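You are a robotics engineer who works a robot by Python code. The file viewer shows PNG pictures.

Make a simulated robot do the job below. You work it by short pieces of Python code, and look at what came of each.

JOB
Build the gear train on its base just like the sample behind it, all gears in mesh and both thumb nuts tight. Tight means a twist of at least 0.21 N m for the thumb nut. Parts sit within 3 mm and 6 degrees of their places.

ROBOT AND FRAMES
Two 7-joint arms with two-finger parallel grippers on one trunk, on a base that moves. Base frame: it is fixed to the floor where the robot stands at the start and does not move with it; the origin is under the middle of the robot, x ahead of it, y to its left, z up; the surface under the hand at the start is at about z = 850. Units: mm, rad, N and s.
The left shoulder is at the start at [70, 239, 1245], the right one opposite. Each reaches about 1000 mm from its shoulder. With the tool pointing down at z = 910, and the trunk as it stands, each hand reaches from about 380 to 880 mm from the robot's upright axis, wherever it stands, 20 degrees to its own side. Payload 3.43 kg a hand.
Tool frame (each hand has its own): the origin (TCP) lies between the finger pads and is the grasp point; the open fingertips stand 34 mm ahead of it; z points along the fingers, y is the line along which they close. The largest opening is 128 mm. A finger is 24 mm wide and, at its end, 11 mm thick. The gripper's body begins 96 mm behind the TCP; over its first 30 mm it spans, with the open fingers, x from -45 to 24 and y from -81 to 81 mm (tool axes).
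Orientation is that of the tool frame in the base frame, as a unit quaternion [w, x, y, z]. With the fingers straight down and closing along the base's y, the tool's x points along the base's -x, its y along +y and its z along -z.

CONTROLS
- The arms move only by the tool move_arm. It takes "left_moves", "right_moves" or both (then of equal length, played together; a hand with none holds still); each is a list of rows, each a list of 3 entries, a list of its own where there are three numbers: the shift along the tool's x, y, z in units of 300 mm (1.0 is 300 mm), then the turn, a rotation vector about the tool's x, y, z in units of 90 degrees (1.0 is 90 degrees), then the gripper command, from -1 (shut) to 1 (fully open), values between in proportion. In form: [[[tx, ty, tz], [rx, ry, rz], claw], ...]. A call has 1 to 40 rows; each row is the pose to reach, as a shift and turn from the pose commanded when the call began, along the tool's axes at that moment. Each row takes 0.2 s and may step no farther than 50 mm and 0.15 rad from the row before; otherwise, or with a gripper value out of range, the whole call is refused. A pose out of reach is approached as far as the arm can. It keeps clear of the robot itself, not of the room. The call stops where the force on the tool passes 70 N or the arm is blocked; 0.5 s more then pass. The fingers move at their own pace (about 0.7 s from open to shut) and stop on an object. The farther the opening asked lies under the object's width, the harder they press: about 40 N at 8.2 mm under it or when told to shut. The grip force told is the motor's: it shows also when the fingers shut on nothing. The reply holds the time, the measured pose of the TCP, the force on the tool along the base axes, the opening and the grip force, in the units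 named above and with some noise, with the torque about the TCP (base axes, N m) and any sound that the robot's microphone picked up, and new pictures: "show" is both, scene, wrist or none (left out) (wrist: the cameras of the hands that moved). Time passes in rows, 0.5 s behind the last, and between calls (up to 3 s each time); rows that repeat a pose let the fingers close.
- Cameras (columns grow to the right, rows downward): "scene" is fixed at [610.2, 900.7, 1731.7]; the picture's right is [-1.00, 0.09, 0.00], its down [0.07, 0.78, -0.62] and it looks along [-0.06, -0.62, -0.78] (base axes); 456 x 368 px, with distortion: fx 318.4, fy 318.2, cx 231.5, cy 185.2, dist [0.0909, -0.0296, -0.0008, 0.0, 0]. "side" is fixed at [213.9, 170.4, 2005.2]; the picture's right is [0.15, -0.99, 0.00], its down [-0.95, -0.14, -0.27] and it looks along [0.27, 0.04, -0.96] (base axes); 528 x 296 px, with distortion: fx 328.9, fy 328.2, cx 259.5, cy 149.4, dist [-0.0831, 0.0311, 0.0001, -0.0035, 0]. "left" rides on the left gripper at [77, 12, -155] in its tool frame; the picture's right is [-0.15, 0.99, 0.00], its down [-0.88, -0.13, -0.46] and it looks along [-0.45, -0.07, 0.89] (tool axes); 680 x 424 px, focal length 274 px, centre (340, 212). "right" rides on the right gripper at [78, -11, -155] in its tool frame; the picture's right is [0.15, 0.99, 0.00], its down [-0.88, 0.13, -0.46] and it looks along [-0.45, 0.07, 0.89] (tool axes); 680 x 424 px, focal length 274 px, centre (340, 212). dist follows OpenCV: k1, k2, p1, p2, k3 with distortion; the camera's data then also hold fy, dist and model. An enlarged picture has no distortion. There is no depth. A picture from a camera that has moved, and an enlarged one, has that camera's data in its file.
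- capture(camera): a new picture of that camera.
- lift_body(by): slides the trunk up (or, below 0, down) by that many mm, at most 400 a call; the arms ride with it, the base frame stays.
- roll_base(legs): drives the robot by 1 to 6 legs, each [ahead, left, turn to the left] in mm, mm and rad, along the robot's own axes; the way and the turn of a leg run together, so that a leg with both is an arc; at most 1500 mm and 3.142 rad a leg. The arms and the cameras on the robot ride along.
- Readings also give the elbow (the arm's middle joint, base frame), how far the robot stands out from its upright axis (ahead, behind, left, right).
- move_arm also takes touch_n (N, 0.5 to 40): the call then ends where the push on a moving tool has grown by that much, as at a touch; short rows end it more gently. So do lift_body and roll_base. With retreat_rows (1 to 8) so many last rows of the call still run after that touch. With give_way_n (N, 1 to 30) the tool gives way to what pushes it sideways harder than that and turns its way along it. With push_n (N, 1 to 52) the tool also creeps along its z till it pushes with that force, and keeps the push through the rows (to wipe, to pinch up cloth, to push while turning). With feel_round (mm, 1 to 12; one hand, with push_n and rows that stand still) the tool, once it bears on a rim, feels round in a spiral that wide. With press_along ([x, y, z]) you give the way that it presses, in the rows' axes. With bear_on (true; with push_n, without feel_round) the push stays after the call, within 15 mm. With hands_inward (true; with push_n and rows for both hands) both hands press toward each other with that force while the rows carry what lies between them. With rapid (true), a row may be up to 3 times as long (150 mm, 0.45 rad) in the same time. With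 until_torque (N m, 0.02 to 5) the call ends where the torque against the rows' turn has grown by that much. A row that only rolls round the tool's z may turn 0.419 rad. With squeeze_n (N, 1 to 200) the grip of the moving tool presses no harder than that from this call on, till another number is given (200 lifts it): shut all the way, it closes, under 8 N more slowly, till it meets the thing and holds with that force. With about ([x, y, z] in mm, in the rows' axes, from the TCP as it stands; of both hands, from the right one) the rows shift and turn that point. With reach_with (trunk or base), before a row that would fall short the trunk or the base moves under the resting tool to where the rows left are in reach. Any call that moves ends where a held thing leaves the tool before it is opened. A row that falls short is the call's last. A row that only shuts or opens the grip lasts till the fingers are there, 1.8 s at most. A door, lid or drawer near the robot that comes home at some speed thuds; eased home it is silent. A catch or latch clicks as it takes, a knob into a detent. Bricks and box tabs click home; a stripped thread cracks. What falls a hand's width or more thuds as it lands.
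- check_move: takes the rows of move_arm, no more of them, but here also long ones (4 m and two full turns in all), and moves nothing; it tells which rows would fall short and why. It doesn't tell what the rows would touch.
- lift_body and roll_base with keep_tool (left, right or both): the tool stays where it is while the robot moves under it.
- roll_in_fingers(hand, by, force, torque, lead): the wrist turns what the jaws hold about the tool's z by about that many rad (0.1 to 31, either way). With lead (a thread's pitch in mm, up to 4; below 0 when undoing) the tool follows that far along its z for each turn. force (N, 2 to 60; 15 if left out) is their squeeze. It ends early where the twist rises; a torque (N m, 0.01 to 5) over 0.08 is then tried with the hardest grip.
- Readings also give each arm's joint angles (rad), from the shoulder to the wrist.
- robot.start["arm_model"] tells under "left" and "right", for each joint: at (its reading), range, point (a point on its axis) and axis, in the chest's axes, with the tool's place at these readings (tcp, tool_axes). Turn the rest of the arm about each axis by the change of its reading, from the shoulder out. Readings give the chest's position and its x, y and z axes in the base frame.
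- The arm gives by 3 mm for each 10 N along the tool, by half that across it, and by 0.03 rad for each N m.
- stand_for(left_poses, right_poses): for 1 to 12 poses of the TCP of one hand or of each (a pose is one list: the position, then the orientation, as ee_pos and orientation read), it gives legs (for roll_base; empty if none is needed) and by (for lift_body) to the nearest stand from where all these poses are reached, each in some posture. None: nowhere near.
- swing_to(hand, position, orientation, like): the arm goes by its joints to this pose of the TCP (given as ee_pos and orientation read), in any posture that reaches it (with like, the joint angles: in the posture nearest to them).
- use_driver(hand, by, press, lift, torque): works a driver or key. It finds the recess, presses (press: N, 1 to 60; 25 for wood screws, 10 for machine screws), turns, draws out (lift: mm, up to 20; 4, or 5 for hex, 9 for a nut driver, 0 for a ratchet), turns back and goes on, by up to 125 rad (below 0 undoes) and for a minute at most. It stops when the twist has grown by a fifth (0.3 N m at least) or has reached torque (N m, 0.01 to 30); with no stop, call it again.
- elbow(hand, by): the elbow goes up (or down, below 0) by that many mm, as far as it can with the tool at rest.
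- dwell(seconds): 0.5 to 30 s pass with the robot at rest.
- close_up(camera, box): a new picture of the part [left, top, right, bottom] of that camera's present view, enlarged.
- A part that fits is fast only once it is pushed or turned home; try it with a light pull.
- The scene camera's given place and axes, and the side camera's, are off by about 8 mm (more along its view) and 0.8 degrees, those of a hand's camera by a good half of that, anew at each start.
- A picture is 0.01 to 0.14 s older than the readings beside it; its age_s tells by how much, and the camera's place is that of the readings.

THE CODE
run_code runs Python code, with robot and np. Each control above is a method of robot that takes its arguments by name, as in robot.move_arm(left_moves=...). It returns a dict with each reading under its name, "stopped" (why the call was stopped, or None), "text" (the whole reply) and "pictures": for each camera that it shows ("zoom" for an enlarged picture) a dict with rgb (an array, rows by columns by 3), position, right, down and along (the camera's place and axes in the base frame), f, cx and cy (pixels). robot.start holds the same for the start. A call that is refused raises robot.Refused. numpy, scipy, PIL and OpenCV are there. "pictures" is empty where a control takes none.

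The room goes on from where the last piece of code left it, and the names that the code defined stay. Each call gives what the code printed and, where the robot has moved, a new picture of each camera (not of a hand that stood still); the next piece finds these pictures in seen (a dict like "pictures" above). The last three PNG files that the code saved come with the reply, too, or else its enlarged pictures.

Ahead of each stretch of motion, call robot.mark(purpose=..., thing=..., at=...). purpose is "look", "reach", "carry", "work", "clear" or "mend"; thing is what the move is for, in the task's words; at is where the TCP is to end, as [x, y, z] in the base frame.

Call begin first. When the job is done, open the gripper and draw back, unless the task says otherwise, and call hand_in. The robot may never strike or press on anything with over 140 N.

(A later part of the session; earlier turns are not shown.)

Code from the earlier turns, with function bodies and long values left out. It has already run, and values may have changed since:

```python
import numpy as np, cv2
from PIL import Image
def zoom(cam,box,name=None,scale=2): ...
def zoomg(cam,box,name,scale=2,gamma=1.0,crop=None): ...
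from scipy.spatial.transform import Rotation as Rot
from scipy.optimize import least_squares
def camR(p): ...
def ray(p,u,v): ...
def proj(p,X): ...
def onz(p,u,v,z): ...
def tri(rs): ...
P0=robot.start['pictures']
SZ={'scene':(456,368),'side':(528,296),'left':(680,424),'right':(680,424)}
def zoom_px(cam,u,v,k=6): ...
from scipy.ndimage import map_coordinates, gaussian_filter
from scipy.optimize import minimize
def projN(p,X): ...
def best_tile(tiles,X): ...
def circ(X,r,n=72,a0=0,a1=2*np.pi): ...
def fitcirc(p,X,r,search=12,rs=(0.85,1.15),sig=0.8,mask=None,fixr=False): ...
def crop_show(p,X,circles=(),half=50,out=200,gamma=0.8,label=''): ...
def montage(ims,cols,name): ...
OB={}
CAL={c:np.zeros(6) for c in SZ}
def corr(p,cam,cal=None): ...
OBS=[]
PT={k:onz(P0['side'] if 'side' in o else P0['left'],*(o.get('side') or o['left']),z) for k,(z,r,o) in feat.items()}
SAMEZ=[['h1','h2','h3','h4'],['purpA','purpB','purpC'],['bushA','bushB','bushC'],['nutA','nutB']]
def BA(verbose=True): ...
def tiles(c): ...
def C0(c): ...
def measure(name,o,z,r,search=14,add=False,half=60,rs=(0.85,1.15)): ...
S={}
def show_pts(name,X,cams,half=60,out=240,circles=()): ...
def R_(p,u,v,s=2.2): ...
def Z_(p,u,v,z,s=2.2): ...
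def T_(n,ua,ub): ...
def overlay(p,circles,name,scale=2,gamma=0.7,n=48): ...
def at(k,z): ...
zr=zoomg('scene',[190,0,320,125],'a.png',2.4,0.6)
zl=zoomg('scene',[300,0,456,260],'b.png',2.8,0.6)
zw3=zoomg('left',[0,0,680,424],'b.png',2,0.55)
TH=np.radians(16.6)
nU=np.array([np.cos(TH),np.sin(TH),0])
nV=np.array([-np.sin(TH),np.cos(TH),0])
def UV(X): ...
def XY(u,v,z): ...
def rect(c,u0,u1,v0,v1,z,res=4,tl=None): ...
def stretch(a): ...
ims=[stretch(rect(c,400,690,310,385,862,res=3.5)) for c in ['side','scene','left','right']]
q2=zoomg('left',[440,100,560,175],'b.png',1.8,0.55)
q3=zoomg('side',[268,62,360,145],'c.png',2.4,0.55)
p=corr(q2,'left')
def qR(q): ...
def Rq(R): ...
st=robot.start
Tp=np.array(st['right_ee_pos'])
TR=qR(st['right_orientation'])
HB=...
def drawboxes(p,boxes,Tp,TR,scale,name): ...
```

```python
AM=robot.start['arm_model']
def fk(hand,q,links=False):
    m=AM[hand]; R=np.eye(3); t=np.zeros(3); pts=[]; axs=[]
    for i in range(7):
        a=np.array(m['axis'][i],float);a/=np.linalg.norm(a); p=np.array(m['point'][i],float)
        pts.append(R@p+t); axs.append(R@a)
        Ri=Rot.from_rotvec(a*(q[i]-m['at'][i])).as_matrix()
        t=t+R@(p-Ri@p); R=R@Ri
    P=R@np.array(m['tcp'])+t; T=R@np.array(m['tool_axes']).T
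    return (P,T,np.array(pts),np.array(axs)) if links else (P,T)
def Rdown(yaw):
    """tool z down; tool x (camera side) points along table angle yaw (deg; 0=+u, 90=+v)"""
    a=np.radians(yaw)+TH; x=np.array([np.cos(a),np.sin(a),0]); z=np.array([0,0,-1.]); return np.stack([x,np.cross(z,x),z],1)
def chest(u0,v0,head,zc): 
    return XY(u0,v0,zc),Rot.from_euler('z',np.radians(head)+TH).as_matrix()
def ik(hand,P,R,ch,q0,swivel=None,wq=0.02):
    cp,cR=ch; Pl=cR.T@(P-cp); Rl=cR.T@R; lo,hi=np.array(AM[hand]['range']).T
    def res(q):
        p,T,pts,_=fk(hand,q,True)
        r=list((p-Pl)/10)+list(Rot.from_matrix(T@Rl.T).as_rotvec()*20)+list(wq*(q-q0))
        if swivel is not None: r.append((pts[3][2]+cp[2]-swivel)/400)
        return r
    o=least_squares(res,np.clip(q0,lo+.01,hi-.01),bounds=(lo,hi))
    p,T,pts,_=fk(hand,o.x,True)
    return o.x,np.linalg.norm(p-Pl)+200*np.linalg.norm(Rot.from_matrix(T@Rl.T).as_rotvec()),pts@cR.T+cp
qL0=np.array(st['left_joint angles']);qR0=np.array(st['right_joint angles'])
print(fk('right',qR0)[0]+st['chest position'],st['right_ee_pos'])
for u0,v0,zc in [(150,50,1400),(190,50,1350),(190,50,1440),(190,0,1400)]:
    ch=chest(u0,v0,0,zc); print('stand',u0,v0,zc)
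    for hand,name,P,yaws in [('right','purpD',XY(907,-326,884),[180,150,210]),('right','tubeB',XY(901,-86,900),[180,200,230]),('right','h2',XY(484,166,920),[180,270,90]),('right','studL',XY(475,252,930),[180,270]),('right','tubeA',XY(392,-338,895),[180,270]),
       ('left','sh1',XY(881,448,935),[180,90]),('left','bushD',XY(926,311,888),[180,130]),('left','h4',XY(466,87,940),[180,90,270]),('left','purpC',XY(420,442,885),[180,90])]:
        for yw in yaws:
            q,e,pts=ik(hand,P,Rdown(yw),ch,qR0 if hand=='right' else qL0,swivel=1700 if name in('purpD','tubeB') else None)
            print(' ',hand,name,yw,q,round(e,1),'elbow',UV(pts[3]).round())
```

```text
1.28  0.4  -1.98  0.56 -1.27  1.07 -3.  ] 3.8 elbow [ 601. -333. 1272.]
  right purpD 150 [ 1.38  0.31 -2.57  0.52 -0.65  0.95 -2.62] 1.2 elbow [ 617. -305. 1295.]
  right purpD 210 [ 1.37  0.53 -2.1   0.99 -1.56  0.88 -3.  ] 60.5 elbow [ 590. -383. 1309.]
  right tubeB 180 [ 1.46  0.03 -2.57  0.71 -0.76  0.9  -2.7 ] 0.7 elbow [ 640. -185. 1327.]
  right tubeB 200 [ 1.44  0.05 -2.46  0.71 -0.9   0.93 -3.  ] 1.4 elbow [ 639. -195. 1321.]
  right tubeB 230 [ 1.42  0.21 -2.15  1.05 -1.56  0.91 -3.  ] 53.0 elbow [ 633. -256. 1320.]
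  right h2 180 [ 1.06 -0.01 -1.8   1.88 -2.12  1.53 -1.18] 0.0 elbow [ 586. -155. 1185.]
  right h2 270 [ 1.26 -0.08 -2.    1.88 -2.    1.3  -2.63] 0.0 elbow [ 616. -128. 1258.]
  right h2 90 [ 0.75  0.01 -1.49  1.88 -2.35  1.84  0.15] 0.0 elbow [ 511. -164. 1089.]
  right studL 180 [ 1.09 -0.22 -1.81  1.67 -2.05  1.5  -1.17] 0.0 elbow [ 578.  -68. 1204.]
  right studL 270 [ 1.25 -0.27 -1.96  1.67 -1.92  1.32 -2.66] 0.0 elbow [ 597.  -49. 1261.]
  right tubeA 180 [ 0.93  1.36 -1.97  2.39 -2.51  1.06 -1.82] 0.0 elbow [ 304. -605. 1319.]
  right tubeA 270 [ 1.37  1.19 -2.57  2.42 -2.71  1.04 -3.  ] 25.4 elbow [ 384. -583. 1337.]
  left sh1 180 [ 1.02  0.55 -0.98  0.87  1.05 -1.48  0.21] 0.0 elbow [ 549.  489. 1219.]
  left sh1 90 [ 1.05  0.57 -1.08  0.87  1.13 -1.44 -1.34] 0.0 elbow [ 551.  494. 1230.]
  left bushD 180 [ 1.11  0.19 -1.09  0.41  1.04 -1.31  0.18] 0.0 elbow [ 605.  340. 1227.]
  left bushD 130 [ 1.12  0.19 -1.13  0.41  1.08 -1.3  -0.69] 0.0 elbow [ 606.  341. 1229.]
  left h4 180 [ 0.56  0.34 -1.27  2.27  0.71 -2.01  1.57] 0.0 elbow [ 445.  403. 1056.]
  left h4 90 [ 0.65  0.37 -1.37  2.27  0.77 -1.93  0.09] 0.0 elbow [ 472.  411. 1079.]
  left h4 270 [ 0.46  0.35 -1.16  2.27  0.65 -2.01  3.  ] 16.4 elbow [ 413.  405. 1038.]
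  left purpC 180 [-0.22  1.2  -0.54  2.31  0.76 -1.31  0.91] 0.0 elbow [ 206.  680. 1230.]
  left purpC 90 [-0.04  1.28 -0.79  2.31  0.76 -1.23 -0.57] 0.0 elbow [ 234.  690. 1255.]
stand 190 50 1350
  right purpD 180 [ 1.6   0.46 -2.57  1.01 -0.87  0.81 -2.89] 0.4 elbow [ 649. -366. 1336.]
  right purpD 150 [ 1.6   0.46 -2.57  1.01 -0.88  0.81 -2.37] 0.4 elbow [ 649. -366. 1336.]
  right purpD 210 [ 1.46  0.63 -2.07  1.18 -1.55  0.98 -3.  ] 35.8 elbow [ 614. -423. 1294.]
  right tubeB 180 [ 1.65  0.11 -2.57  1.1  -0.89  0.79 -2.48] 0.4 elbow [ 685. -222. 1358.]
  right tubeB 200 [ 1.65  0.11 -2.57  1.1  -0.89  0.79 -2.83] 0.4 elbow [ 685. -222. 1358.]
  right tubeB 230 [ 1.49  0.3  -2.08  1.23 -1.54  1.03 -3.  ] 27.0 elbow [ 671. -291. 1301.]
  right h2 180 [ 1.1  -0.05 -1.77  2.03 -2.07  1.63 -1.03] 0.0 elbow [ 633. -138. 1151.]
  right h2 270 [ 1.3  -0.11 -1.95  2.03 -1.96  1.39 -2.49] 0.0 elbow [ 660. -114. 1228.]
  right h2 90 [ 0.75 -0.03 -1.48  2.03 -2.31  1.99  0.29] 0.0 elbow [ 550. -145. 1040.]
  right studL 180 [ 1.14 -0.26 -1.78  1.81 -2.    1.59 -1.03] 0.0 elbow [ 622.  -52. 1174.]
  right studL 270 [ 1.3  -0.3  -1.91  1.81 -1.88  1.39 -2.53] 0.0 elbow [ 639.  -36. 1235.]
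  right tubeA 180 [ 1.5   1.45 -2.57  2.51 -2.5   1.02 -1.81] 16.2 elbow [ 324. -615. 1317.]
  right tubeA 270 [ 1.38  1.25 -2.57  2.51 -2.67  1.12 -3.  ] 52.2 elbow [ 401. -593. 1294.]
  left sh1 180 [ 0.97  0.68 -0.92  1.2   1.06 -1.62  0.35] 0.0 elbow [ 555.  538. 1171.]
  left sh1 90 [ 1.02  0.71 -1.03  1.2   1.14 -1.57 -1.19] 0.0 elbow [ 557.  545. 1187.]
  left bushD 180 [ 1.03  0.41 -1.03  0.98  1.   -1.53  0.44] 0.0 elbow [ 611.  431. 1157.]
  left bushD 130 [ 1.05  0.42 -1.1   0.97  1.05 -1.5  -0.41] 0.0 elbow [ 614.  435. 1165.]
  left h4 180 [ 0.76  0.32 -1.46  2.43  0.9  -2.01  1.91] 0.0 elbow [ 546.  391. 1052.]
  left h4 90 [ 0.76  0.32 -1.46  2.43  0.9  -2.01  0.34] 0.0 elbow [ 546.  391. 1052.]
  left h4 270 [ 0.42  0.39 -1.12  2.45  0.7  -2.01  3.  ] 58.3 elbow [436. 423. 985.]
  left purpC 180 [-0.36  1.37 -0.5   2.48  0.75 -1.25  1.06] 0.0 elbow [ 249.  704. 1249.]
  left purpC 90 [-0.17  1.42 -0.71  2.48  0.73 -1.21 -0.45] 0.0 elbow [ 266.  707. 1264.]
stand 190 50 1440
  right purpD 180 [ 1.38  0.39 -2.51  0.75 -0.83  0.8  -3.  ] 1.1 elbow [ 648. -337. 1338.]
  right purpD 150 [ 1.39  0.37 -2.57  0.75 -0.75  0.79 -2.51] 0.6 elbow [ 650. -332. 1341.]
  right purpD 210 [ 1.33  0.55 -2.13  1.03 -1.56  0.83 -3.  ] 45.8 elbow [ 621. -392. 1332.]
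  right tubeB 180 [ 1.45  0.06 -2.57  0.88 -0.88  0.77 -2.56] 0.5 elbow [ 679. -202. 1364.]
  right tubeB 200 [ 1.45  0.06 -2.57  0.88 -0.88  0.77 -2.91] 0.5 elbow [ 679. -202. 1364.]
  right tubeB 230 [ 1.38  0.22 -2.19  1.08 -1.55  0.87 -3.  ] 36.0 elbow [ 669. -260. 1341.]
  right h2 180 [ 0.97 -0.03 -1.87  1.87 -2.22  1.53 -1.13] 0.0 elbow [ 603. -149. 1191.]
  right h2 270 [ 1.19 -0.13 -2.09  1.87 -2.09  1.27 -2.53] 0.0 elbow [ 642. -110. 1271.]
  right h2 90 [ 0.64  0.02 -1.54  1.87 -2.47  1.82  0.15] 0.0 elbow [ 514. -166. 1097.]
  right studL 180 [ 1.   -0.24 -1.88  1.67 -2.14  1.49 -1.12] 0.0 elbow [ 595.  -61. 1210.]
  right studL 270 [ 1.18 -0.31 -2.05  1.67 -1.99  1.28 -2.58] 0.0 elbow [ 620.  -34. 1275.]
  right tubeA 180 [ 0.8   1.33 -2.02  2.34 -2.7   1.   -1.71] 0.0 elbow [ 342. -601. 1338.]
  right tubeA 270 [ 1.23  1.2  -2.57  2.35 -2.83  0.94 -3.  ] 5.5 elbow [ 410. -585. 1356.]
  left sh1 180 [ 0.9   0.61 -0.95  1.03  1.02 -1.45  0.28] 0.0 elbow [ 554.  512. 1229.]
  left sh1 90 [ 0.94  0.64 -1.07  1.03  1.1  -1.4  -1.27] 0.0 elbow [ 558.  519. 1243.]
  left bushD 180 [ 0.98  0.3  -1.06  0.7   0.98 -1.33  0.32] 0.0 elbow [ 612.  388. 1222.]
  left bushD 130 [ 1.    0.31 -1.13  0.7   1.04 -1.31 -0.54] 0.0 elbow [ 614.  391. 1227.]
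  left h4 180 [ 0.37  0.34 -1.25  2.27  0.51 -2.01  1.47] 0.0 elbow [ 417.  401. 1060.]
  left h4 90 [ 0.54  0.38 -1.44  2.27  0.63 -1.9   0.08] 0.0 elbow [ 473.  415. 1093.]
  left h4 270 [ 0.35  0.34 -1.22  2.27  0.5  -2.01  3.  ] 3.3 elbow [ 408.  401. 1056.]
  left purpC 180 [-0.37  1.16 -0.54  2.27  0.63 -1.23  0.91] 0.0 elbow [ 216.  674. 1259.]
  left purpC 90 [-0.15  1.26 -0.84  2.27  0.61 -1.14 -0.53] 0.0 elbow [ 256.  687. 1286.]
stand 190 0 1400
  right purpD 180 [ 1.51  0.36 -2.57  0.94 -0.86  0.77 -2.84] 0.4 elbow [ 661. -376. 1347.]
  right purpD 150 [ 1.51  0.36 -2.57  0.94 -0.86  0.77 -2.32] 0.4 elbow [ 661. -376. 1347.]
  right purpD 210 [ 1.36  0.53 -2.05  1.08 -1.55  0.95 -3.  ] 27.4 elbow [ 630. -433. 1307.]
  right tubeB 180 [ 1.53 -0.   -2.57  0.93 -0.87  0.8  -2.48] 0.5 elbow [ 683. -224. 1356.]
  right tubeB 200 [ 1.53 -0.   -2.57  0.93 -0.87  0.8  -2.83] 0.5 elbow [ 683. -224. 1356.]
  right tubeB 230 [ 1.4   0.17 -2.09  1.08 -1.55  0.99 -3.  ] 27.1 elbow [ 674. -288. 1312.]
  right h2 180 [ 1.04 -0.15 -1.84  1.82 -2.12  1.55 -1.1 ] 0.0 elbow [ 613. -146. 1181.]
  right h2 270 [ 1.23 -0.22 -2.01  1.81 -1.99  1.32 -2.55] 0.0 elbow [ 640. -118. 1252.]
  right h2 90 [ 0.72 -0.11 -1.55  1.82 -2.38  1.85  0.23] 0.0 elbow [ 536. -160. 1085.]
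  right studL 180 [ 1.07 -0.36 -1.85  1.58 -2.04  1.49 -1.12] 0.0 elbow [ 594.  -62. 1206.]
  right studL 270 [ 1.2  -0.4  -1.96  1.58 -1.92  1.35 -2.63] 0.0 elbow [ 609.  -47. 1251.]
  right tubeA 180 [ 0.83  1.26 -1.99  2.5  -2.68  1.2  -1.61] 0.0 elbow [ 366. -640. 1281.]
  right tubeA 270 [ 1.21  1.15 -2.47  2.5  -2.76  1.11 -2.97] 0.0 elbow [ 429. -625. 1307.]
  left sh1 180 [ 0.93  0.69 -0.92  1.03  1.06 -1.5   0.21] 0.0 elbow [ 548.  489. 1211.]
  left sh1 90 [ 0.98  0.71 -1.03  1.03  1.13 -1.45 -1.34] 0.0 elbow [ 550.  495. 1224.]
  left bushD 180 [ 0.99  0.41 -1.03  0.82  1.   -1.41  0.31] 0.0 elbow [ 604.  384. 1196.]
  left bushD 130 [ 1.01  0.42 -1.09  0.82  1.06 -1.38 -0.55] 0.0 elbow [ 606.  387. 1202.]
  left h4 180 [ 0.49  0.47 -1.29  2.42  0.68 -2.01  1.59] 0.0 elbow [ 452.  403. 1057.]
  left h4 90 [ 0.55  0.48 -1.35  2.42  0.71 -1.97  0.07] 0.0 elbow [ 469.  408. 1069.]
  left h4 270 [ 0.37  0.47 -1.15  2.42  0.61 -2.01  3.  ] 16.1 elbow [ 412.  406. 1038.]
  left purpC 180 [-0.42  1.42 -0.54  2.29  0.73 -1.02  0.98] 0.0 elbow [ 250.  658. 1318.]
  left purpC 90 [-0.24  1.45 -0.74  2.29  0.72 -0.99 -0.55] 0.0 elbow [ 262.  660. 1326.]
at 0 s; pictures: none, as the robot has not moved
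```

```python
def row_rel(P0_,R0_,P,R,g):
    return [[float(x) for x in R0_.T@(P-P0_)/300],[float(x) for x in Rot.from_matrix(R0_.T@R).as_rotvec()/(np.pi/2)],float(g)]
u0,v0,lift=195,40,185
Rb=Rot.from_euler('z',TH).as_matrix(); pb=XY(u0,v0,lift)
def virt(P,R): return Rb.T@(P-pb),Rb.T@R
def chk(hand,poses):
    P0_=np.array(st[hand+'_ee_pos']);R0_=qR(st[hand+'_orientation'])
    rows=[row_rel(P0_,R0_,*virt(P,R),1) for P,R in poses]
    r=robot.check_move(**{hand+'_moves':rows}); return r
r=chk('left',[(XY(732,466,1000),Rdown(135)),(XY(881,448,935),Rdown(135)),(XY(600,300,1050),Rdown(90)),(XY(466,87,1000),Rdown(90)),(XY(466,87,930),Rdown(90)),(XY(475,28,950),Rdown(90)),(XY(420,442,1000),Rdown(90)),(XY(420,442,885),Rdown(90)),(XY(926,311,888),Rdown(150))])
print(r['text']); print(r.keys())
r=chk('right',[(XY(484,-83,890),Rdown(230)),(XY(484,166,1000),Rdown(270)),(XY(484,166,915),Rdown(270)),(XY(475,252,930),Rdown(270)),(XY(392,-338,1000),Rdown(200)),(XY(392,-338,895),Rdown(200)),(XY(563,-405,895),Rdown(200)),(XY(700,-326,1200),Rdown(160)),(XY(907,-326,1200),Rdown(160)),(XY(907,-326,885),Rdown(160))])
print(r['text'])
p=corr(zl,'scene')
for z in (200,250,300): print(z,[onz(p,u/2.8,v/2.8,z).round() for u,v in [(770,775),(820,928),(925,925),(775,705)]])
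```

```text
left hand would fall short: row 2, 3, 4, 5, 6, 7, 8, 9 (row 2: joint 1, 2 at its end (1 is at the shoulder); short by 155.0 mm and 0.0 rad; another posture of the arm reaches the last pose; with reach_with the robot looks for a place from which the rows are in reach)
dict_keys(['stopped', 'text', 'left hand would fall short', 'pictures'])
right hand would fall short: row 5, 6, 7 (row 5: joint 4 at its end (1 is at the shoulder); short by 280.0 mm and 0.559 rad; another posture of the arm reaches the last pose; with reach_with the robot looks for a place from which the rows are in reach)
200 [array([ -85., -165.,  200.]), array([-81.,  89., 200.]), array([-223.,   96.,  200.]), array([-129., -294.,  200.])]
250 [array([ -62., -130.,  250.]), array([-58., 115., 250.]), array([-196.,  122.,  250.]), array([-104., -255.,  250.])]
300 [array([-39., -95., 300.]), array([-36., 142., 300.]), array([-168.,  148.,  300.]), array([ -80., -216.,  300.])]
at 0 s; pictures: scene, side
```

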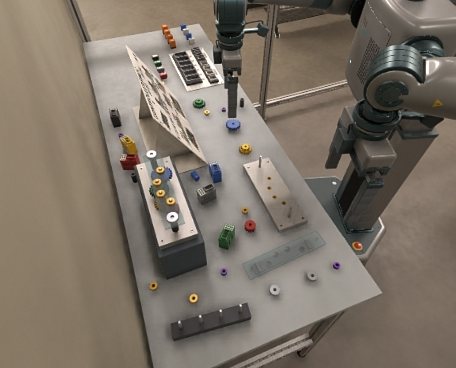

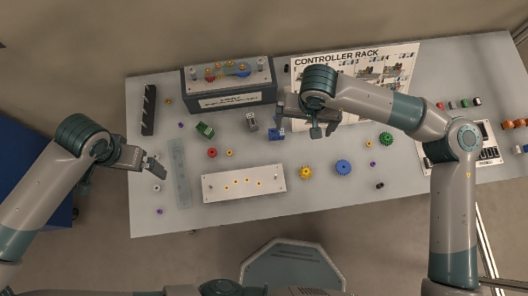

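```python
LAST=dict(robot.start)
def upd(r):
    global LAST
    LAST=r; return r
def pose(h): return np.array(LAST[h+'_ee_pos'],float),qR(LAST[h+'_orientation'])
def yawof(R): return (np.degrees(np.arctan2(R[1,0],R[0,0])-TH))%360
def show(h,r=None):
    r=r or LAST; P=np.array(r[h+'_ee_pos']);R=qR(r[h+'_orientation'])
    print(h,'uvz',UV(P),'yaw %.2f'%yawof(R),'lean',np.degrees([R[:,2]@nU,R[:,2]@nV]),'F',UV(r[h+'_contact_force']),'M',r[h+'_moment'],'w',r[h+'_gripper_width'],'grip',r[h+'_finger_force'],'stopped',r['stopped'])
    print('   q',np.array(r[h+'_joint angles']),'elbow',UV(r[h+'_elbow']).round(),'chest z',r['chest position'][2],'t',r['time'])
robot.mark(purpose='reach',thing='shafts and gears of the gear train',at=[float(x) for x in XY(550,554,1400)])
r=upd(robot.lift_body(by=185)); show('left');show('right')
r=upd(robot.roll_base(legs=[[188,69,0.2897]])); print(r['text'])
show('left');show('right')
```

```text
left uvz [ 487.26  392.56 1399.4 ] yaw 163.51 lean [-0.14 -0.08] F [-0.27  0.5   0.1 ] M [-0.01, -0.02, 0.01] w 127.7 grip 0.0 stopped None
   q [ 0.38  2.03 -0.11  2.1   2.09 -1.59  0.43] elbow [ 210.  589. 1617.] chest z 1429.3 t 2.7
right uvz [ 558.93  -56.22 1330.5 ] yaw 163.29 lean [-0.25 -0.04] F [-0.47  0.87 -0.8 ] M [-0.01, -0.02, -0.02] w 128.2 grip 0.1 stopped None
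   q [ 1.69  0.03 -1.35  1.51 -1.46  1.8  -1.63] elbow [ 414. -354. 1487.] chest z 1429.3 t 2.7
time: 5.3
left_ee_pos: [368.9, 687.2, 1401.5]
left_orientation: [0.0, -0.142, 0.99, 0.0]
left_contact_force: [0.0, -0.3, -0.7]
left_moment: [0.01, -0.05, 0.0]
left_gripper_width: 127.7
left_finger_force: 0.1
left_joint angles: [0.377, 2.033, -0.113, 2.105, 2.087, -1.592, 0.428]
left_elbow: [27.6, 702.9, 1615.4]
right_ee_pos: [674.9, 350.0, 1333.1]
right_orientation: [0.0, -0.142, 0.99, -0.001]
right_contact_force: [-0.8, 0.3, 0.3]
right_moment: [0.03, 0.0, -0.01]
right_gripper_width: 128.2
right_finger_force: 0.0
right_joint angles: [1.695, 0.033, -1.349, 1.517, -1.457, 1.801, -1.632]
right_elbow: [712.0, 22.8, 1485.1]
trunk travel left (down, up): [-910.0, 30.0]
robot x, y, heading: [176.7, 93.1, 0.284]
stands out: [598.0, 299.0, 712.0, 303.0]
chest position: [179.0, 97.8, 1429.9]
chest axes: [[0.9596, 0.2812, -0.0023], [-0.2812, 0.9596, -0.0017], [0.0017, 0.0023, 1.0]]
left uvz [ 549.85  553.17 1401.5 ] yaw 179.73 lean [0. 0.] F [-0.09 -0.29 -0.7 ] M [0.01, -0.05, 0.0] w 127.7 grip 0.1 stopped None
   q [ 0.38  2.03 -0.11  2.1   2.09 -1.59  0.43] elbow [ 227.  666. 1615.] chest z 1429.9 t 5.3
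right uvz [ 746.76  142.6  1333.1 ] yaw 179.73 lean [-0.02 -0.11] F [-0.68  0.52  0.3 ] M [0.03, 0.0, -0.01] w 128.2 grip 0.0 stopped None
   q [ 1.7   0.03 -1.35  1.52 -1.46  1.8  -1.63] elbow [ 689. -182. 1485.] chest z 1429.9 t 5.3
at 5 s; pictures: scene, right, left, side
```

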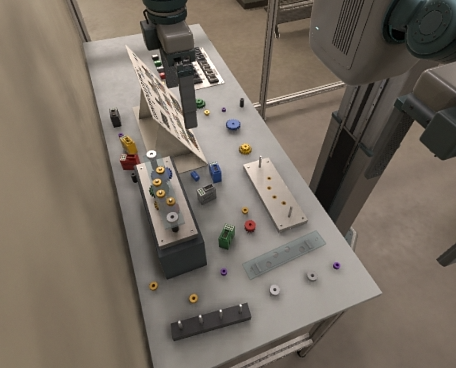

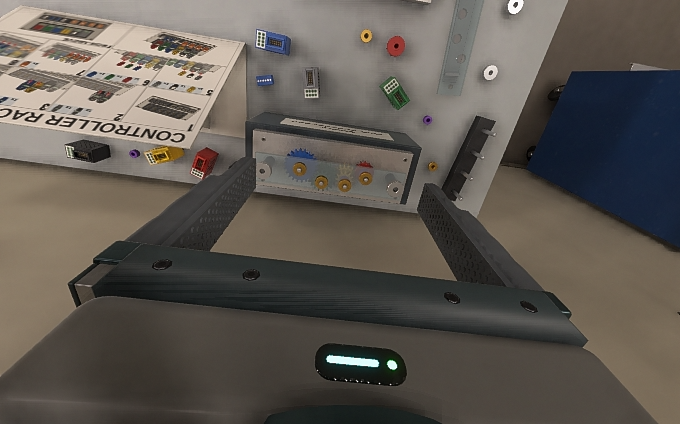

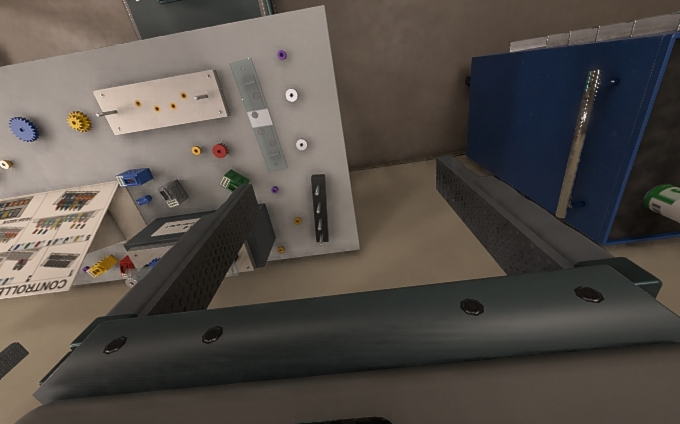

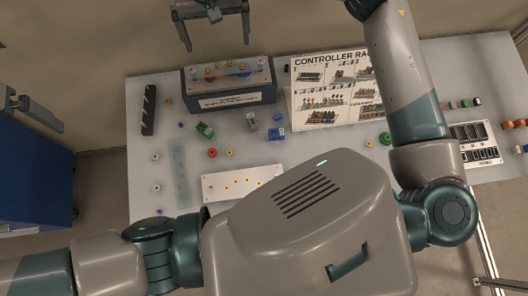

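```python
for i in range(2):
    r=robot.capture(camera='right'); print(r.keys(), r['text']); p=r['pictures']['right']; print(p['position'],p['along']*1000,p['right']*1000)
print(seen['right']['position'],seen['right']['along']*1000)
q1=zoomg('right',[60,125,230,200],'a.png',2,0.7)
q2=zoomg('right',[255,125,375,205],'b.png',2,0.7)
q3=zoomg('left',[260,165,380,255],'c.png',2,0.6)
```

```text
dict_keys(['stopped', 'text', 'taken', 'pictures']) taken
[ 604.   317.5 1487.7] [ 413.5  189.7 -890.6] [-419.8  907.7   -1.6]
dict_keys(['stopped', 'text', 'taken', 'pictures']) taken
[ 604.   317.5 1487.7] [ 413.5  189.7 -890.6] [-419.8  907.7   -1.6]
[ 604.   317.5 1487.7] [ 413.5  189.7 -890.6]
at 5 s; pictures: a.png, b.png, c.png
```

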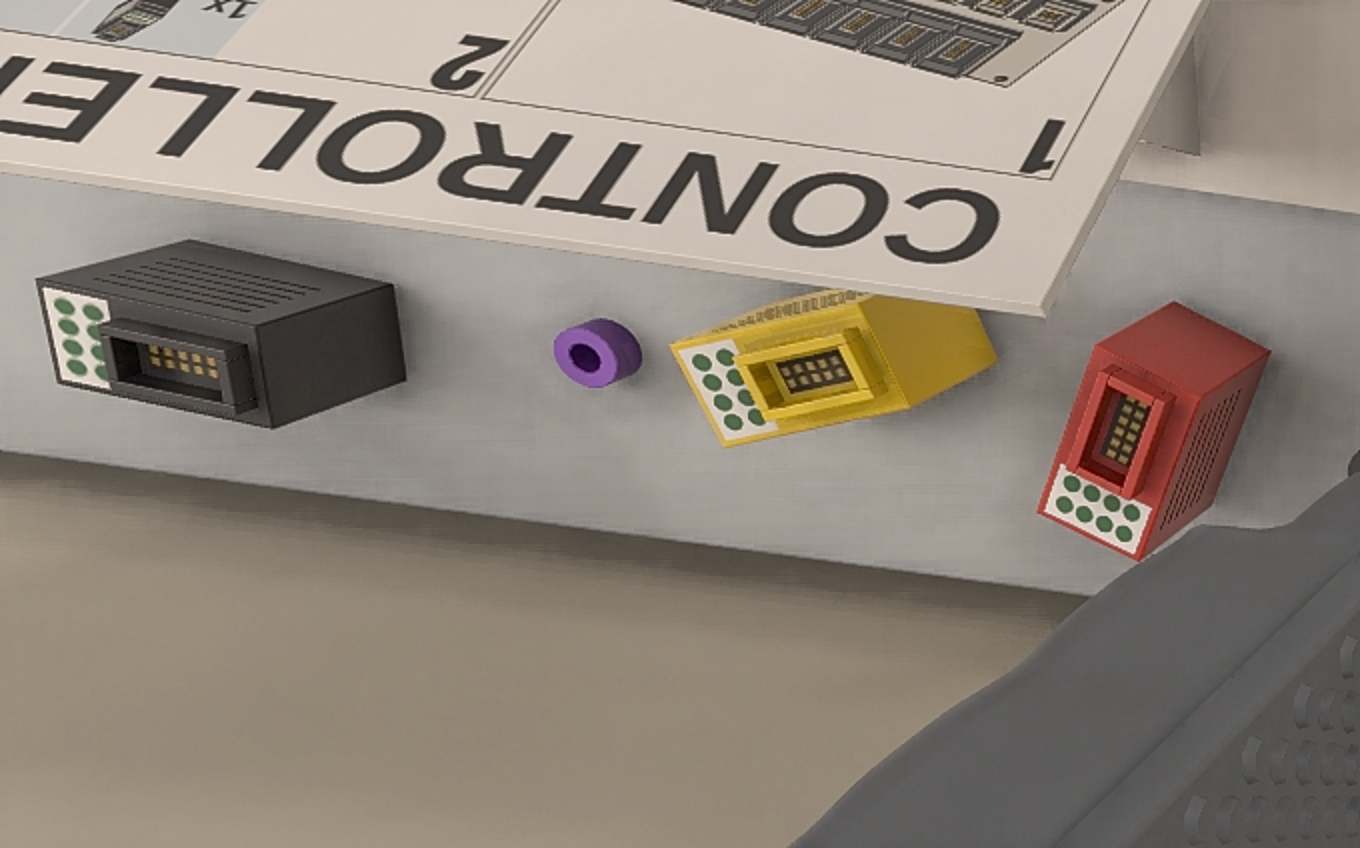

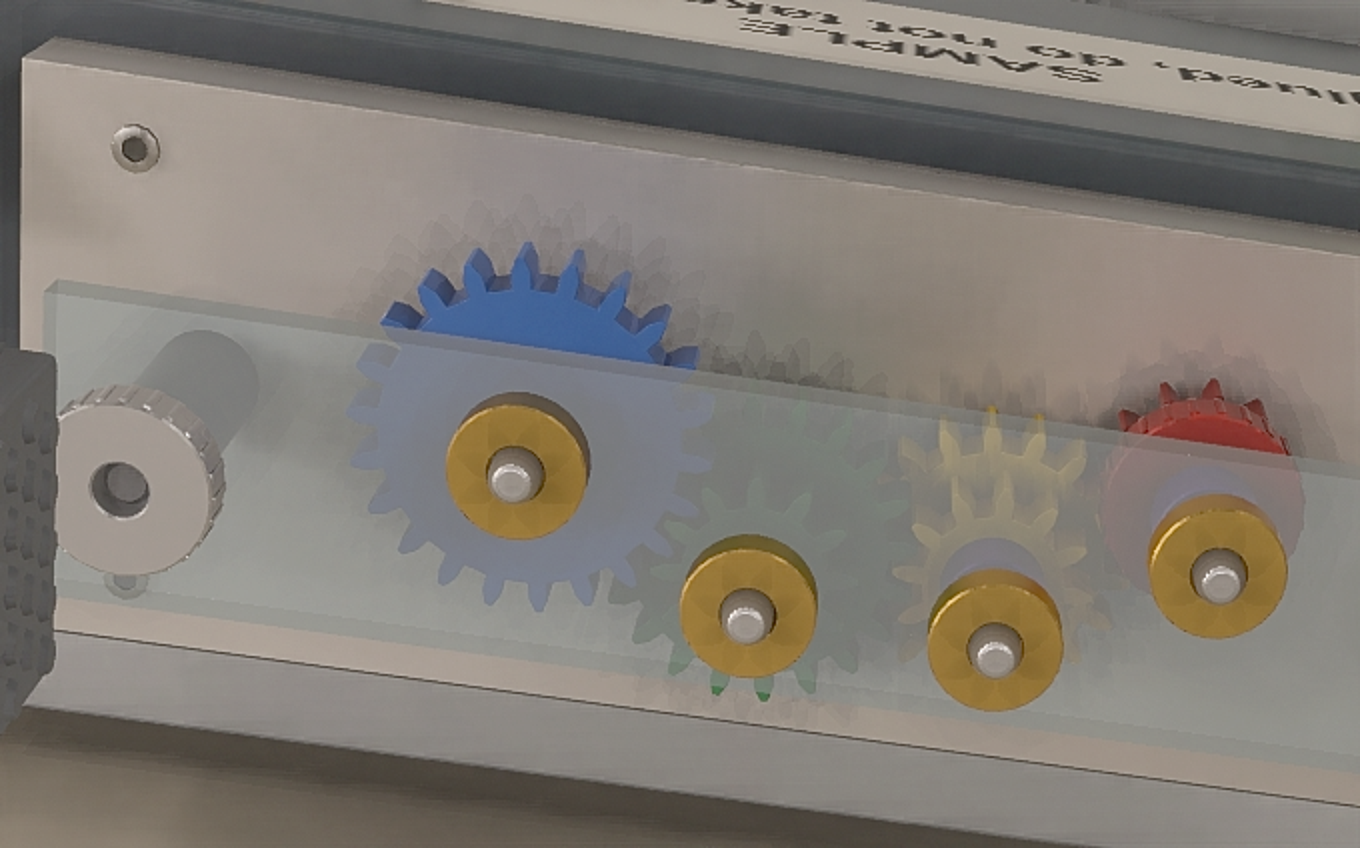

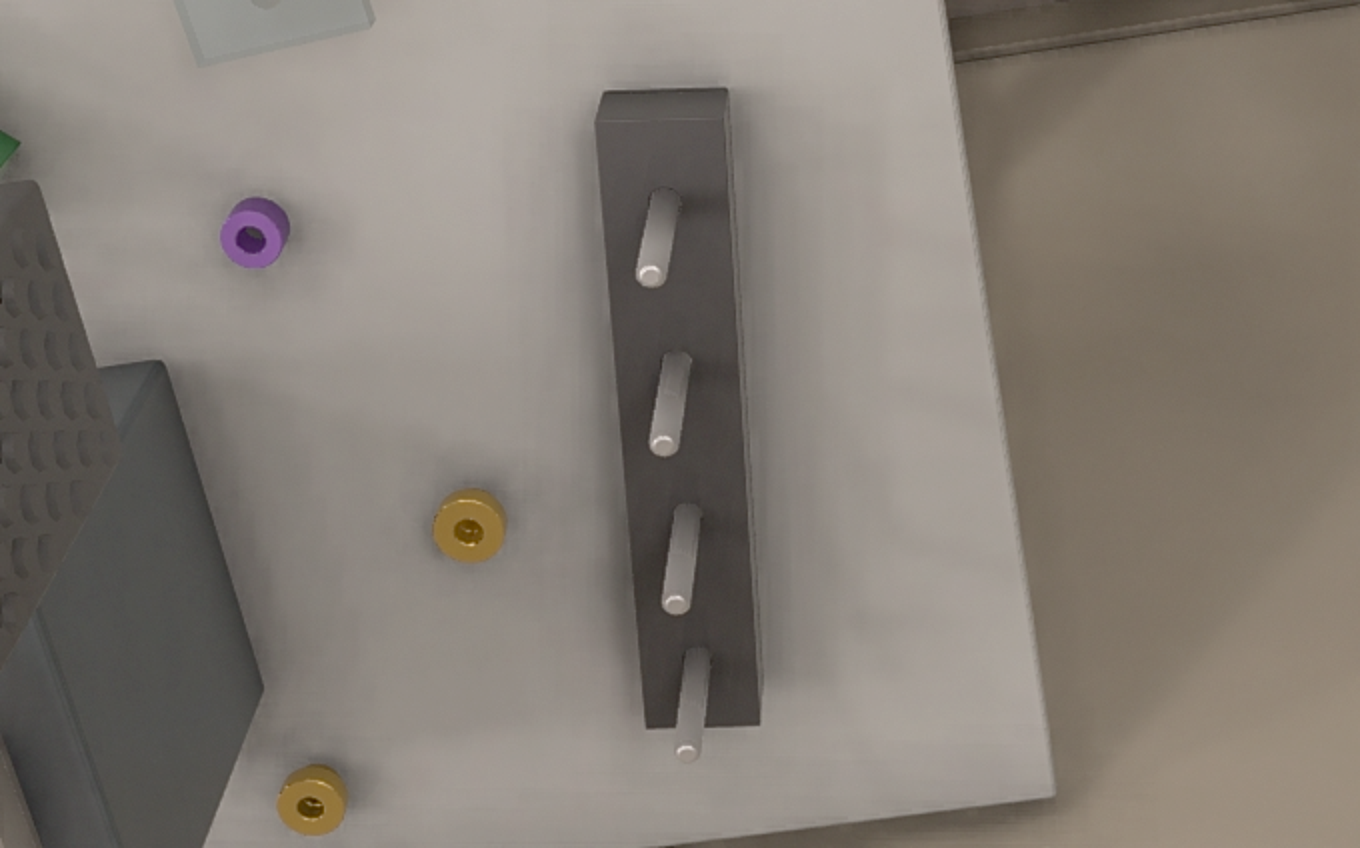

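```python
RAD={'h':[8.0,4.3],'purp':[8.9,4.45],'bush':[10.8,4.45],'sB':[10.8],'nut':[13.8,4.6],'sNut':[13.8,4.6],'red':[16.7,4.45],'yellow':[4.45],'blue':[4.45],'green':[4.45],'stud':[3.0],'sh':[2.7],'tube':[8.9,4.5]}
def rad_of(k):
    for n in sorted(RAD,key=len,reverse=True):
        if k.startswith(n): return RAD[n]
def fitrings(p,X,radii,search=12,sig=0.9,mask=None):
    X=np.array(X,float); u,v=proj(p,X); H,W=p['rgb'].shape[:2]
    im=p['rgb'].astype(np.float32); g=[gaussian_filter(im[...,c],sig) for c in range(3)]
    Ps=[];Ns=[]
    for r in radii:
        P=projN(p,circ(X,r,64)); t=np.roll(P,-1,0)-np.roll(P,1,0); n=np.stack([t[:,1],-t[:,0]],1); n/=np.linalg.norm(n,axis=1)[:,None]
        if mask is not None: P=P[mask];n=n[mask]
        Ps.append(P);Ns.append(n)
    P=np.vstack(Ps);n=np.vstack(Ns); w=max(1.2,0.2*p['f']/np.linalg.norm(X-p['position']))
    def sample(Q): return np.stack([map_coordinates(ch,[Q[...,1]-.5,Q[...,0]-.5],order=1,mode='nearest') for ch in g],-1)
    def score(off):
        off=np.atleast_2d(off)[:,None,:]
        d=sample(P+off+n*w)-sample(P+off-n*w); return np.sqrt(np.linalg.norm(d,axis=-1)+1).mean(-1)
    a=np.arange(-search,search+.1,1.); O=np.stack(np.meshgrid(a,a),-1).reshape(-1,2); s=score(O); x0=O[s.argmax()]
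    o=minimize(lambda x:-score(x)[0],x0,method='Nelder-Mead',options=dict(initial_simplex=np.vstack([x0,x0+np.eye(2)*.6]),xatol=.02,fatol=1e-4))
    return np.array([u,v])+o.x,-o.fun,np.median(s)
def meta(p): return {a:b for a,b in p.items() if a!='rgb'}
VIEW={}  # view key -> pose error (rot mrad about tcp (base axes), shift mm)
def vkey(c,p): return c if c in('scene','side') else (c,)+tuple(np.round(p['position'],1))
def corr(p,cam,cal=None,ve=None):
    d=(CAL[cam] if cal is None else cal)
    R=camR(p); U,_,Vt=np.linalg.svd(R); R=U@Vt
    pos=np.array(p['position'],float)+R.T@d[3:]; R2=Rot.from_rotvec(d[:3]).as_matrix().T@R
    if ve is not None:
        c=pos+R.T@np.array([0,3.,174]); E=Rot.from_rotvec(ve[:3]/1000).as_matrix(); pos=c+E@(pos-c)+ve[3:]; R2=R2@E.T
    q=dict(p); q['right'],q['down'],q['along']=R2; q['position']=pos
    return q
def corrv(p,cam): return corr(p,cam,ve=VIEW.get(vkey(cam,p)))
SIGP,SIGR=0.5,1.5
from scipy.sparse import lil_matrix
def BA(verbose=1):
    names=sorted({o[0] for o in OBS}); cams=list(SZ); ni={n:i for i,n in enumerate(names)}
    views=sorted({vkey(o[1],o[2]) for o in OBS if o[1] in('left','right')}); nv=len(views); vi={v:i for i,v in enumerate(views)}
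    groups={}
    for j,o in enumerate(OBS): groups.setdefault(vkey(o[1],o[2]),[]).append(j)
    GG=[(k,OBS[js[0]][1],OBS[js[0]][2],np.array([ni[OBS[j][0]] for j in js]),np.array([(OBS[j][3]-[OBS[j][2]['cx'],OBS[j][2]['cy']])/OBS[j][2]['f'] for j in js]),np.array([OBS[j][2]['f']/OBS[j][4] for j in js]),js) for k,js in groups.items()]
    sc=np.r_[.001,.001,.001,1,1,1]; o0=24+6*nv; P00=np.array([PT[n] for n in names])
    SG=[[ni[n] for n in g if n in ni] for g in SAMEZ]
    def parts(x):
        pt=x[o0:].reshape(-1,3); out=[]
        for k,c,p,idx,xy,w,js in GG:
            i=cams.index(c); q=corr(p,c,x[6*i:6*i+6]*sc,x[24+6*vi[k]:30+6*vi[k]] if k in vi else None)
            cc=(pt[idx]-q['position'])@camR(q).T; out.append((cc[:,:2]/cc[:,2:]-xy)*w[:,None])
        return pt,out
    def res(x):
        pt,out=parts(x); r=[np.vstack(out).ravel()]
        r[0]=r[0]/(1+(r[0]/2.5)**2)**.25
        for i,c in enumerate(cams): r.append(x[6*i:6*i+6]/(np.array([10,10,10,6,6,12.]) if c in('scene','side') else np.array([6,6,6,3.5,3.5,8])))
        r.append((x[24:o0].reshape(-1,6)/np.r_[[SIGR]*3,[SIGP]*3]).ravel())
        for g in SG:
            if len(g)>1: r.append((pt[g,2]-pt[g,2].mean())/.1)
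        r.append(((pt-P00)/300).ravel())
        for f in EXTRA: r.append(np.atleast_1d(f({c:x[6*i:6*i+6]*sc for i,c in enumerate(cams)},{n:pt[i] for n,i in ni.items()})))
        return np.concatenate(r)
    x0=np.concatenate([CAL[c]/sc for c in cams]+[VIEW.get(v,np.zeros(6)) for v in views]+[P00.ravel()])
    o=least_squares(res,x0,method='lm',max_nfev=len(x0)*8); x=o.x
    sd=np.sqrt(np.diag(np.linalg.inv(o.jac.T@o.jac)))
    for i,c in enumerate(cams):
        CAL[c]=x[6*i:6*i+6]*sc
        if verbose: print(c,x[6*i:6*i+6],'+-',sd[6*i:6*i+6].round(1))
    for v,i in vi.items(): VIEW[v]=x[24+6*i:30+6*i]
    pt,out=parts(x)
    for n,i in ni.items(): PT[n]=pt[i].copy()
    if verbose:
        for (k,c,p,idx,xy,w,js),e in zip(GG,out):
            e=np.linalg.norm(e,axis=1); print(c,VIEW.get(k,''),len(js),'med %.2f'%np.median(e),[(OBS[j][0],round(float(a),1)) for j,a in zip(js,e) if a>3])
        print('pt sd',sd[o0+3*ni['h2']:o0+3*ni['h2']+3])
EXTRA=[]
def zoom_at(cam,X,k=6):
    p=seen_now(cam); uv=proj(corr(p,cam),X); W,H=SZ[cam]
    if not(4<uv[0]<W-4 and 4<uv[1]<H-4) or (np.array(X)-p['position'])@p['along']<0: return None
    return zoom_px(cam,*uv,k=k)
_now={}
def seen_now(cam):
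    if _now.get(cam,(None,))[0]!=LAST['time']: _now[cam]=(LAST['time'],robot.capture(camera=cam)['pictures'][cam])
    return _now[cam][1]
def observe(cam,names,smm=3.0,add=True,out=130,minq=1.45):
    ims=[]
    for k in names:
        raw=zoom_at(cam,PT[k])
        if raw is None: continue
        p=corr(raw,cam); ppm=p['f']/((PT[k]-p['position'])@p['along'])
        px,s,s0=fitrings(p,PT[k],rad_of(k),search=int(min(30,max(3,smm*ppm))))
        C=onz(p,*px,PT[k][2]); ok=s/s0>minq
        ims.append(crop_show(p,C,[(C,r) for r in rad_of(k)],half=max(14,rad_of(k)[0]*1.5)*ppm*.9,out=out,label=f'{k} {cam[:2]} {s/s0:.1f}'+('' if ok else ' NO')))
        if ok and add: OBS.append((k,cam,meta(raw),px,max(0.7,0.08*ppm)))
    return ims
def drop(name,cam=None,last=True):
    js=[j for j,o in enumerate(OBS) if o[0]==name and (cam is None or o[1]==cam)]
    for j in (js[-1:] if last else js[::-1]): OBS.pop(j)
for k in ['sB1','sB2','sB3','sB4','sNutR']: PT[k]=S[k]
PT['purpD']=np.array([962.47,-53.15,860.4]);PT['bushD']=np.array([798.07,563.25,863.8]); PT['sh1']=np.array([716.95,681.5,926.8]);PT['tubeA']=np.array([472.66,-211.7,885.])
PT['tubeA']=onz(corr(OB['tubeA','right'][0],'right'),*OB['tubeA','right'][1],885.2)
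SAMEZ[:]=[['h1','h2','h3','h4'],['purpA','purpB','purpC','purpD'],['bushA','bushB','bushC','bushD'],['nutA','nutB'],['tubeA','tubeB'],['studL','studR'],['sB1','sB2','sB3','sB4'],['yellow','green','blue']]
drop('sh1','side');drop('sh1','right');drop('studL','scene')
IM=observe('scene',['h1','purpA','purpD','bushD','tubeA','sB1','sB2','sB3','sB4','sNutR','studL'],smm=4)
IM+=observe('side',['sB1','sB2','sB3','sB4','sNutR','nutB','sh1'],smm=2)
IM+=observe('right',['purpD','purpB','bushB','bushC','red','nutA','nutB','sB1','sB2','sB3','sB4','sh1','sh2','sh3','sh4'],smm=6)
IM+=observe('left',['h1','h2','h3','h4','studL','studR','yellow','blue','purpB','purpC','bushA','bushB','bushC','bushD','red','nutA','nutB','sh1','sh2','sh3','sh4'],smm=6)
montage(IM,10,'a.png')
```

```text
at 5 s; pictures: a.png
```

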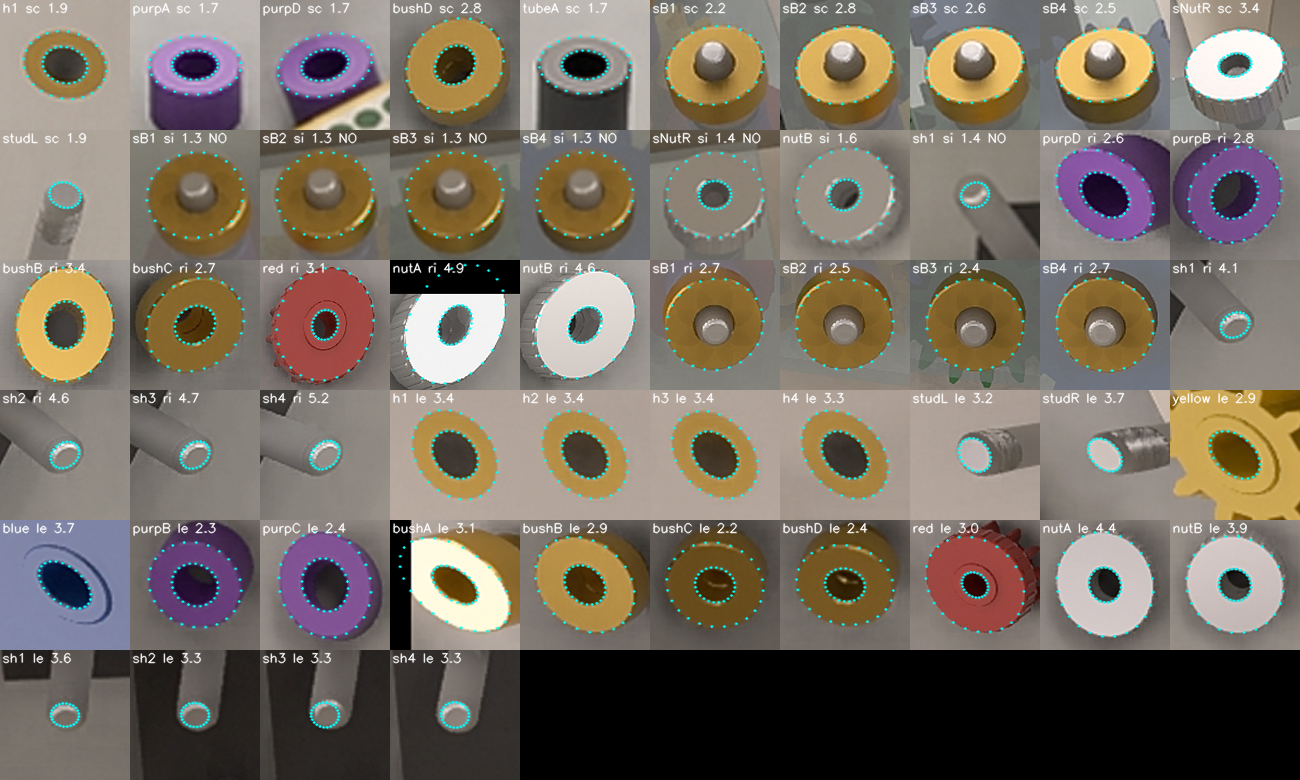

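```python
import time
_=observe('side',['sB1','sB2','sB3','sB4','sNutR'],smm=2,minq=1.2)
t=time.time();BA();print(time.time()-t)
for k in PT: print(k,UV(PT[k]))
```

```text
scene [-8.35  0.23 -8.2  -3.92  1.6   5.46] +- [0.8 1.9 2.4 2.5 3.1 3.2]
side [12.77 -5.09  8.94 -6.27  0.47 11.71] +- [1.8 1.9 2.6 2.4 2.7 3.8]
left [ 1.98 -2.12  1.06 -3.82 -0.04  6.22] +- [1.6 1.8 2.6 1.7 1.9 3.8]
right [  3.39   4.89  -2.6    0.95   1.36 -12.64] +- [1.6 2.  2.6 2.2 2.3 3.9]
side  26 med 0.29 []
right [-1.14 -0.02  1.22 -0.02  0.03 -0.09] 16 med 0.16 []
left [-0.93  0.25 -1.34 -0.05 -0.15  0.01] 21 med 0.25 []
scene  31 med 0.27 []
right [ 1.14  0.65 -0.95  0.02 -0.    0.15] 15 med 0.50 []
left [ 0.97  0.15  1.28  0.02  0.08 -0.03] 21 med 0.22 []
pt sd [2.15 1.95 4.27]
1.1799428462982178
h1 [466.73 199.38 873.5 ]
h2 [484.23 166.41 873.5 ]
h3 [484.23 126.58 873.5 ]
h4 [466.32  88.23 873.5 ]
purpA [ 477.07 -327.63  865.29]
purpB [728.16 341.24 865.3 ]
purpC [420.95 438.97 865.29]
bushA [ 551.55 -328.7   868.75]
bushB [592.87 175.14 868.75]
bushC [829.07 382.69 868.75]
tubeA [ 394.66 -328.53  889.93]
nutA [503.42 442.16 868.09]
nutB [618.29 440.57 868.09]
red [601.7  235.58 876.41]
studL [475.47 251.39 929.09]
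studR [475.36  29.32 929.11]
sh1 [877.45 444.57 930.61]
sh2 [828.08 450.57 930.96]
sh3 [778.67 456.41 931.18]
sh4 [729.28 462.54 930.97]
tubeB [896.39 -83.36 889.93]
yellow [483.7  -80.75 877.27]
blue [ 479.56 -214.73  877.27]
green [ 562.69 -399.36  877.28]
sB1 [ 815.1   199.3  1065.62]
sB2 [ 832.69  166.31 1065.62]
sB3 [ 832.41  126.2  1065.6 ]
sB4 [ 814.49   87.92 1065.6 ]
sNutR [ 823.81   28.89 1072.56]
purpD [ 902.77 -320.34  865.3 ]
bushD [920.17 310.31 868.75]
at 5 s; pictures: 251_zoom.png, 252_zoom.png, 253_zoom.png
```

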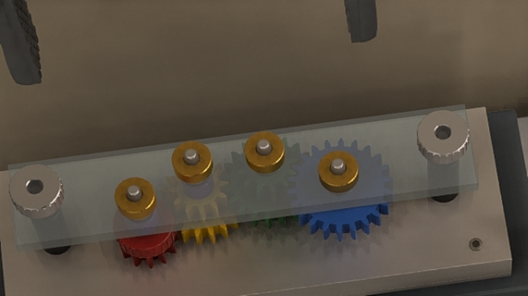

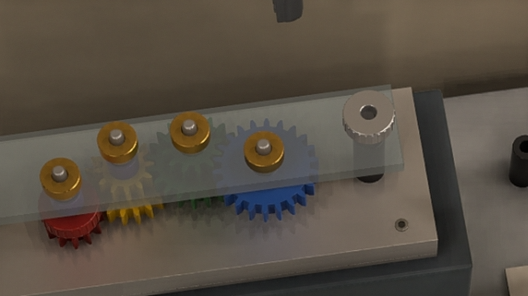

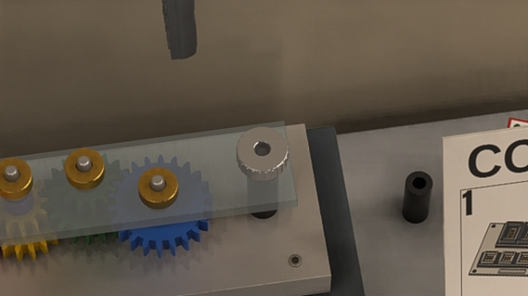

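```python
def tool_cam(raw,h):
    """nominal camera in the tool frame from the present readings"""
    P,R=pose(h); q=dict(raw); q['position']=R.T@(raw['position']-P)
    for a in('right','down','along'): q[a]=R.T@raw[a]
    return q
for h in('left','right'):
    for r_,nm in((robot.start,'start'),(LAST,'now')):
        P=np.array(r_[h+'_ee_pos']);R=qR(r_[h+'_orientation']);p=P0[h] if nm=='start' else seen_now(h)
        print(h,R.T@(p['position']-P),(camR(p)@R).ravel()*100)
FT={}
ims=[]
for h,pts in {'left':[(243,200),(447,178)],'right':[(245,175),(425,195)]}.items():
    for i,uv in enumerate(pts):
        z=zoom_px(h,*uv); FT[h,i]=z
        im=cv2.resize((255*(z['rgb']/255.)**.55).astype(np.uint8),None,fx=1,fy=1)
        q=corr(tool_cam(z,h),h); y=(-1,1)[i]*LAST[h+'_gripper_width']/2
        C=projN(q,np.array([[12,y,0],[12,y,34],[-12,y,34],[-12,y,0]]))
        for a,b in zip(C[:-1],C[1:]): cv2.line(im,tuple(int(t) for t in a),tuple(int(t) for t in b),(255,0,0),1,cv2.LINE_AA)
        ims.append(im)
montage(ims,2,'a.png')
SC={};ims=[]
for h,pts in {'left':[(115,345),(212,334),(472,307),(589,294)],'right':[(162,264),(251,274),(452,298),(529,306)]}.items():
    for i,uv in enumerate(pts):
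        z=zoom_px(h,*uv);SC[h,i]=z; c=proj(z,onz(seen_now(h),*uv,1450 if h=='left' else 1400)); print(h,i,c)
        ims.append((255*(z['rgb'][112:312,190:490]/255.)**.5).astype(np.uint8))
montage(ims,4,'b.png')
```

```text
left [  79.08   11.95 -156.22] [-14.67  98.92  -0.23 -88.06 -13.15 -45.53 -45.07  -6.47  89.03]
left [  78.03   11.81 -155.3 ] [-14.68  98.91   0.16 -88.04 -13.   -45.59 -45.09  -6.83  89.  ]
right [  76.59  -12.25 -155.85] [ 14.73  98.91  -0.04 -88.01  13.1  -45.63 -45.12   6.75  88.99]
right [  77.22  -11.57 -154.56] [ 14.77  98.91  -0.03 -88.07  13.14 -45.53 -45.04   6.76  89.03]
left 0 [340.33 212.18]
left 1 [340.21 212.08]
left 2 [339.94 211.98]
left 3 [339.69 211.99]
right 0 [340.08 212.28]
right 1 [340.06 212.22]
right 2 [339.99 212.17]
right 3 [339.98 212.11]
at 5 s; pictures: a.png, b.png
```

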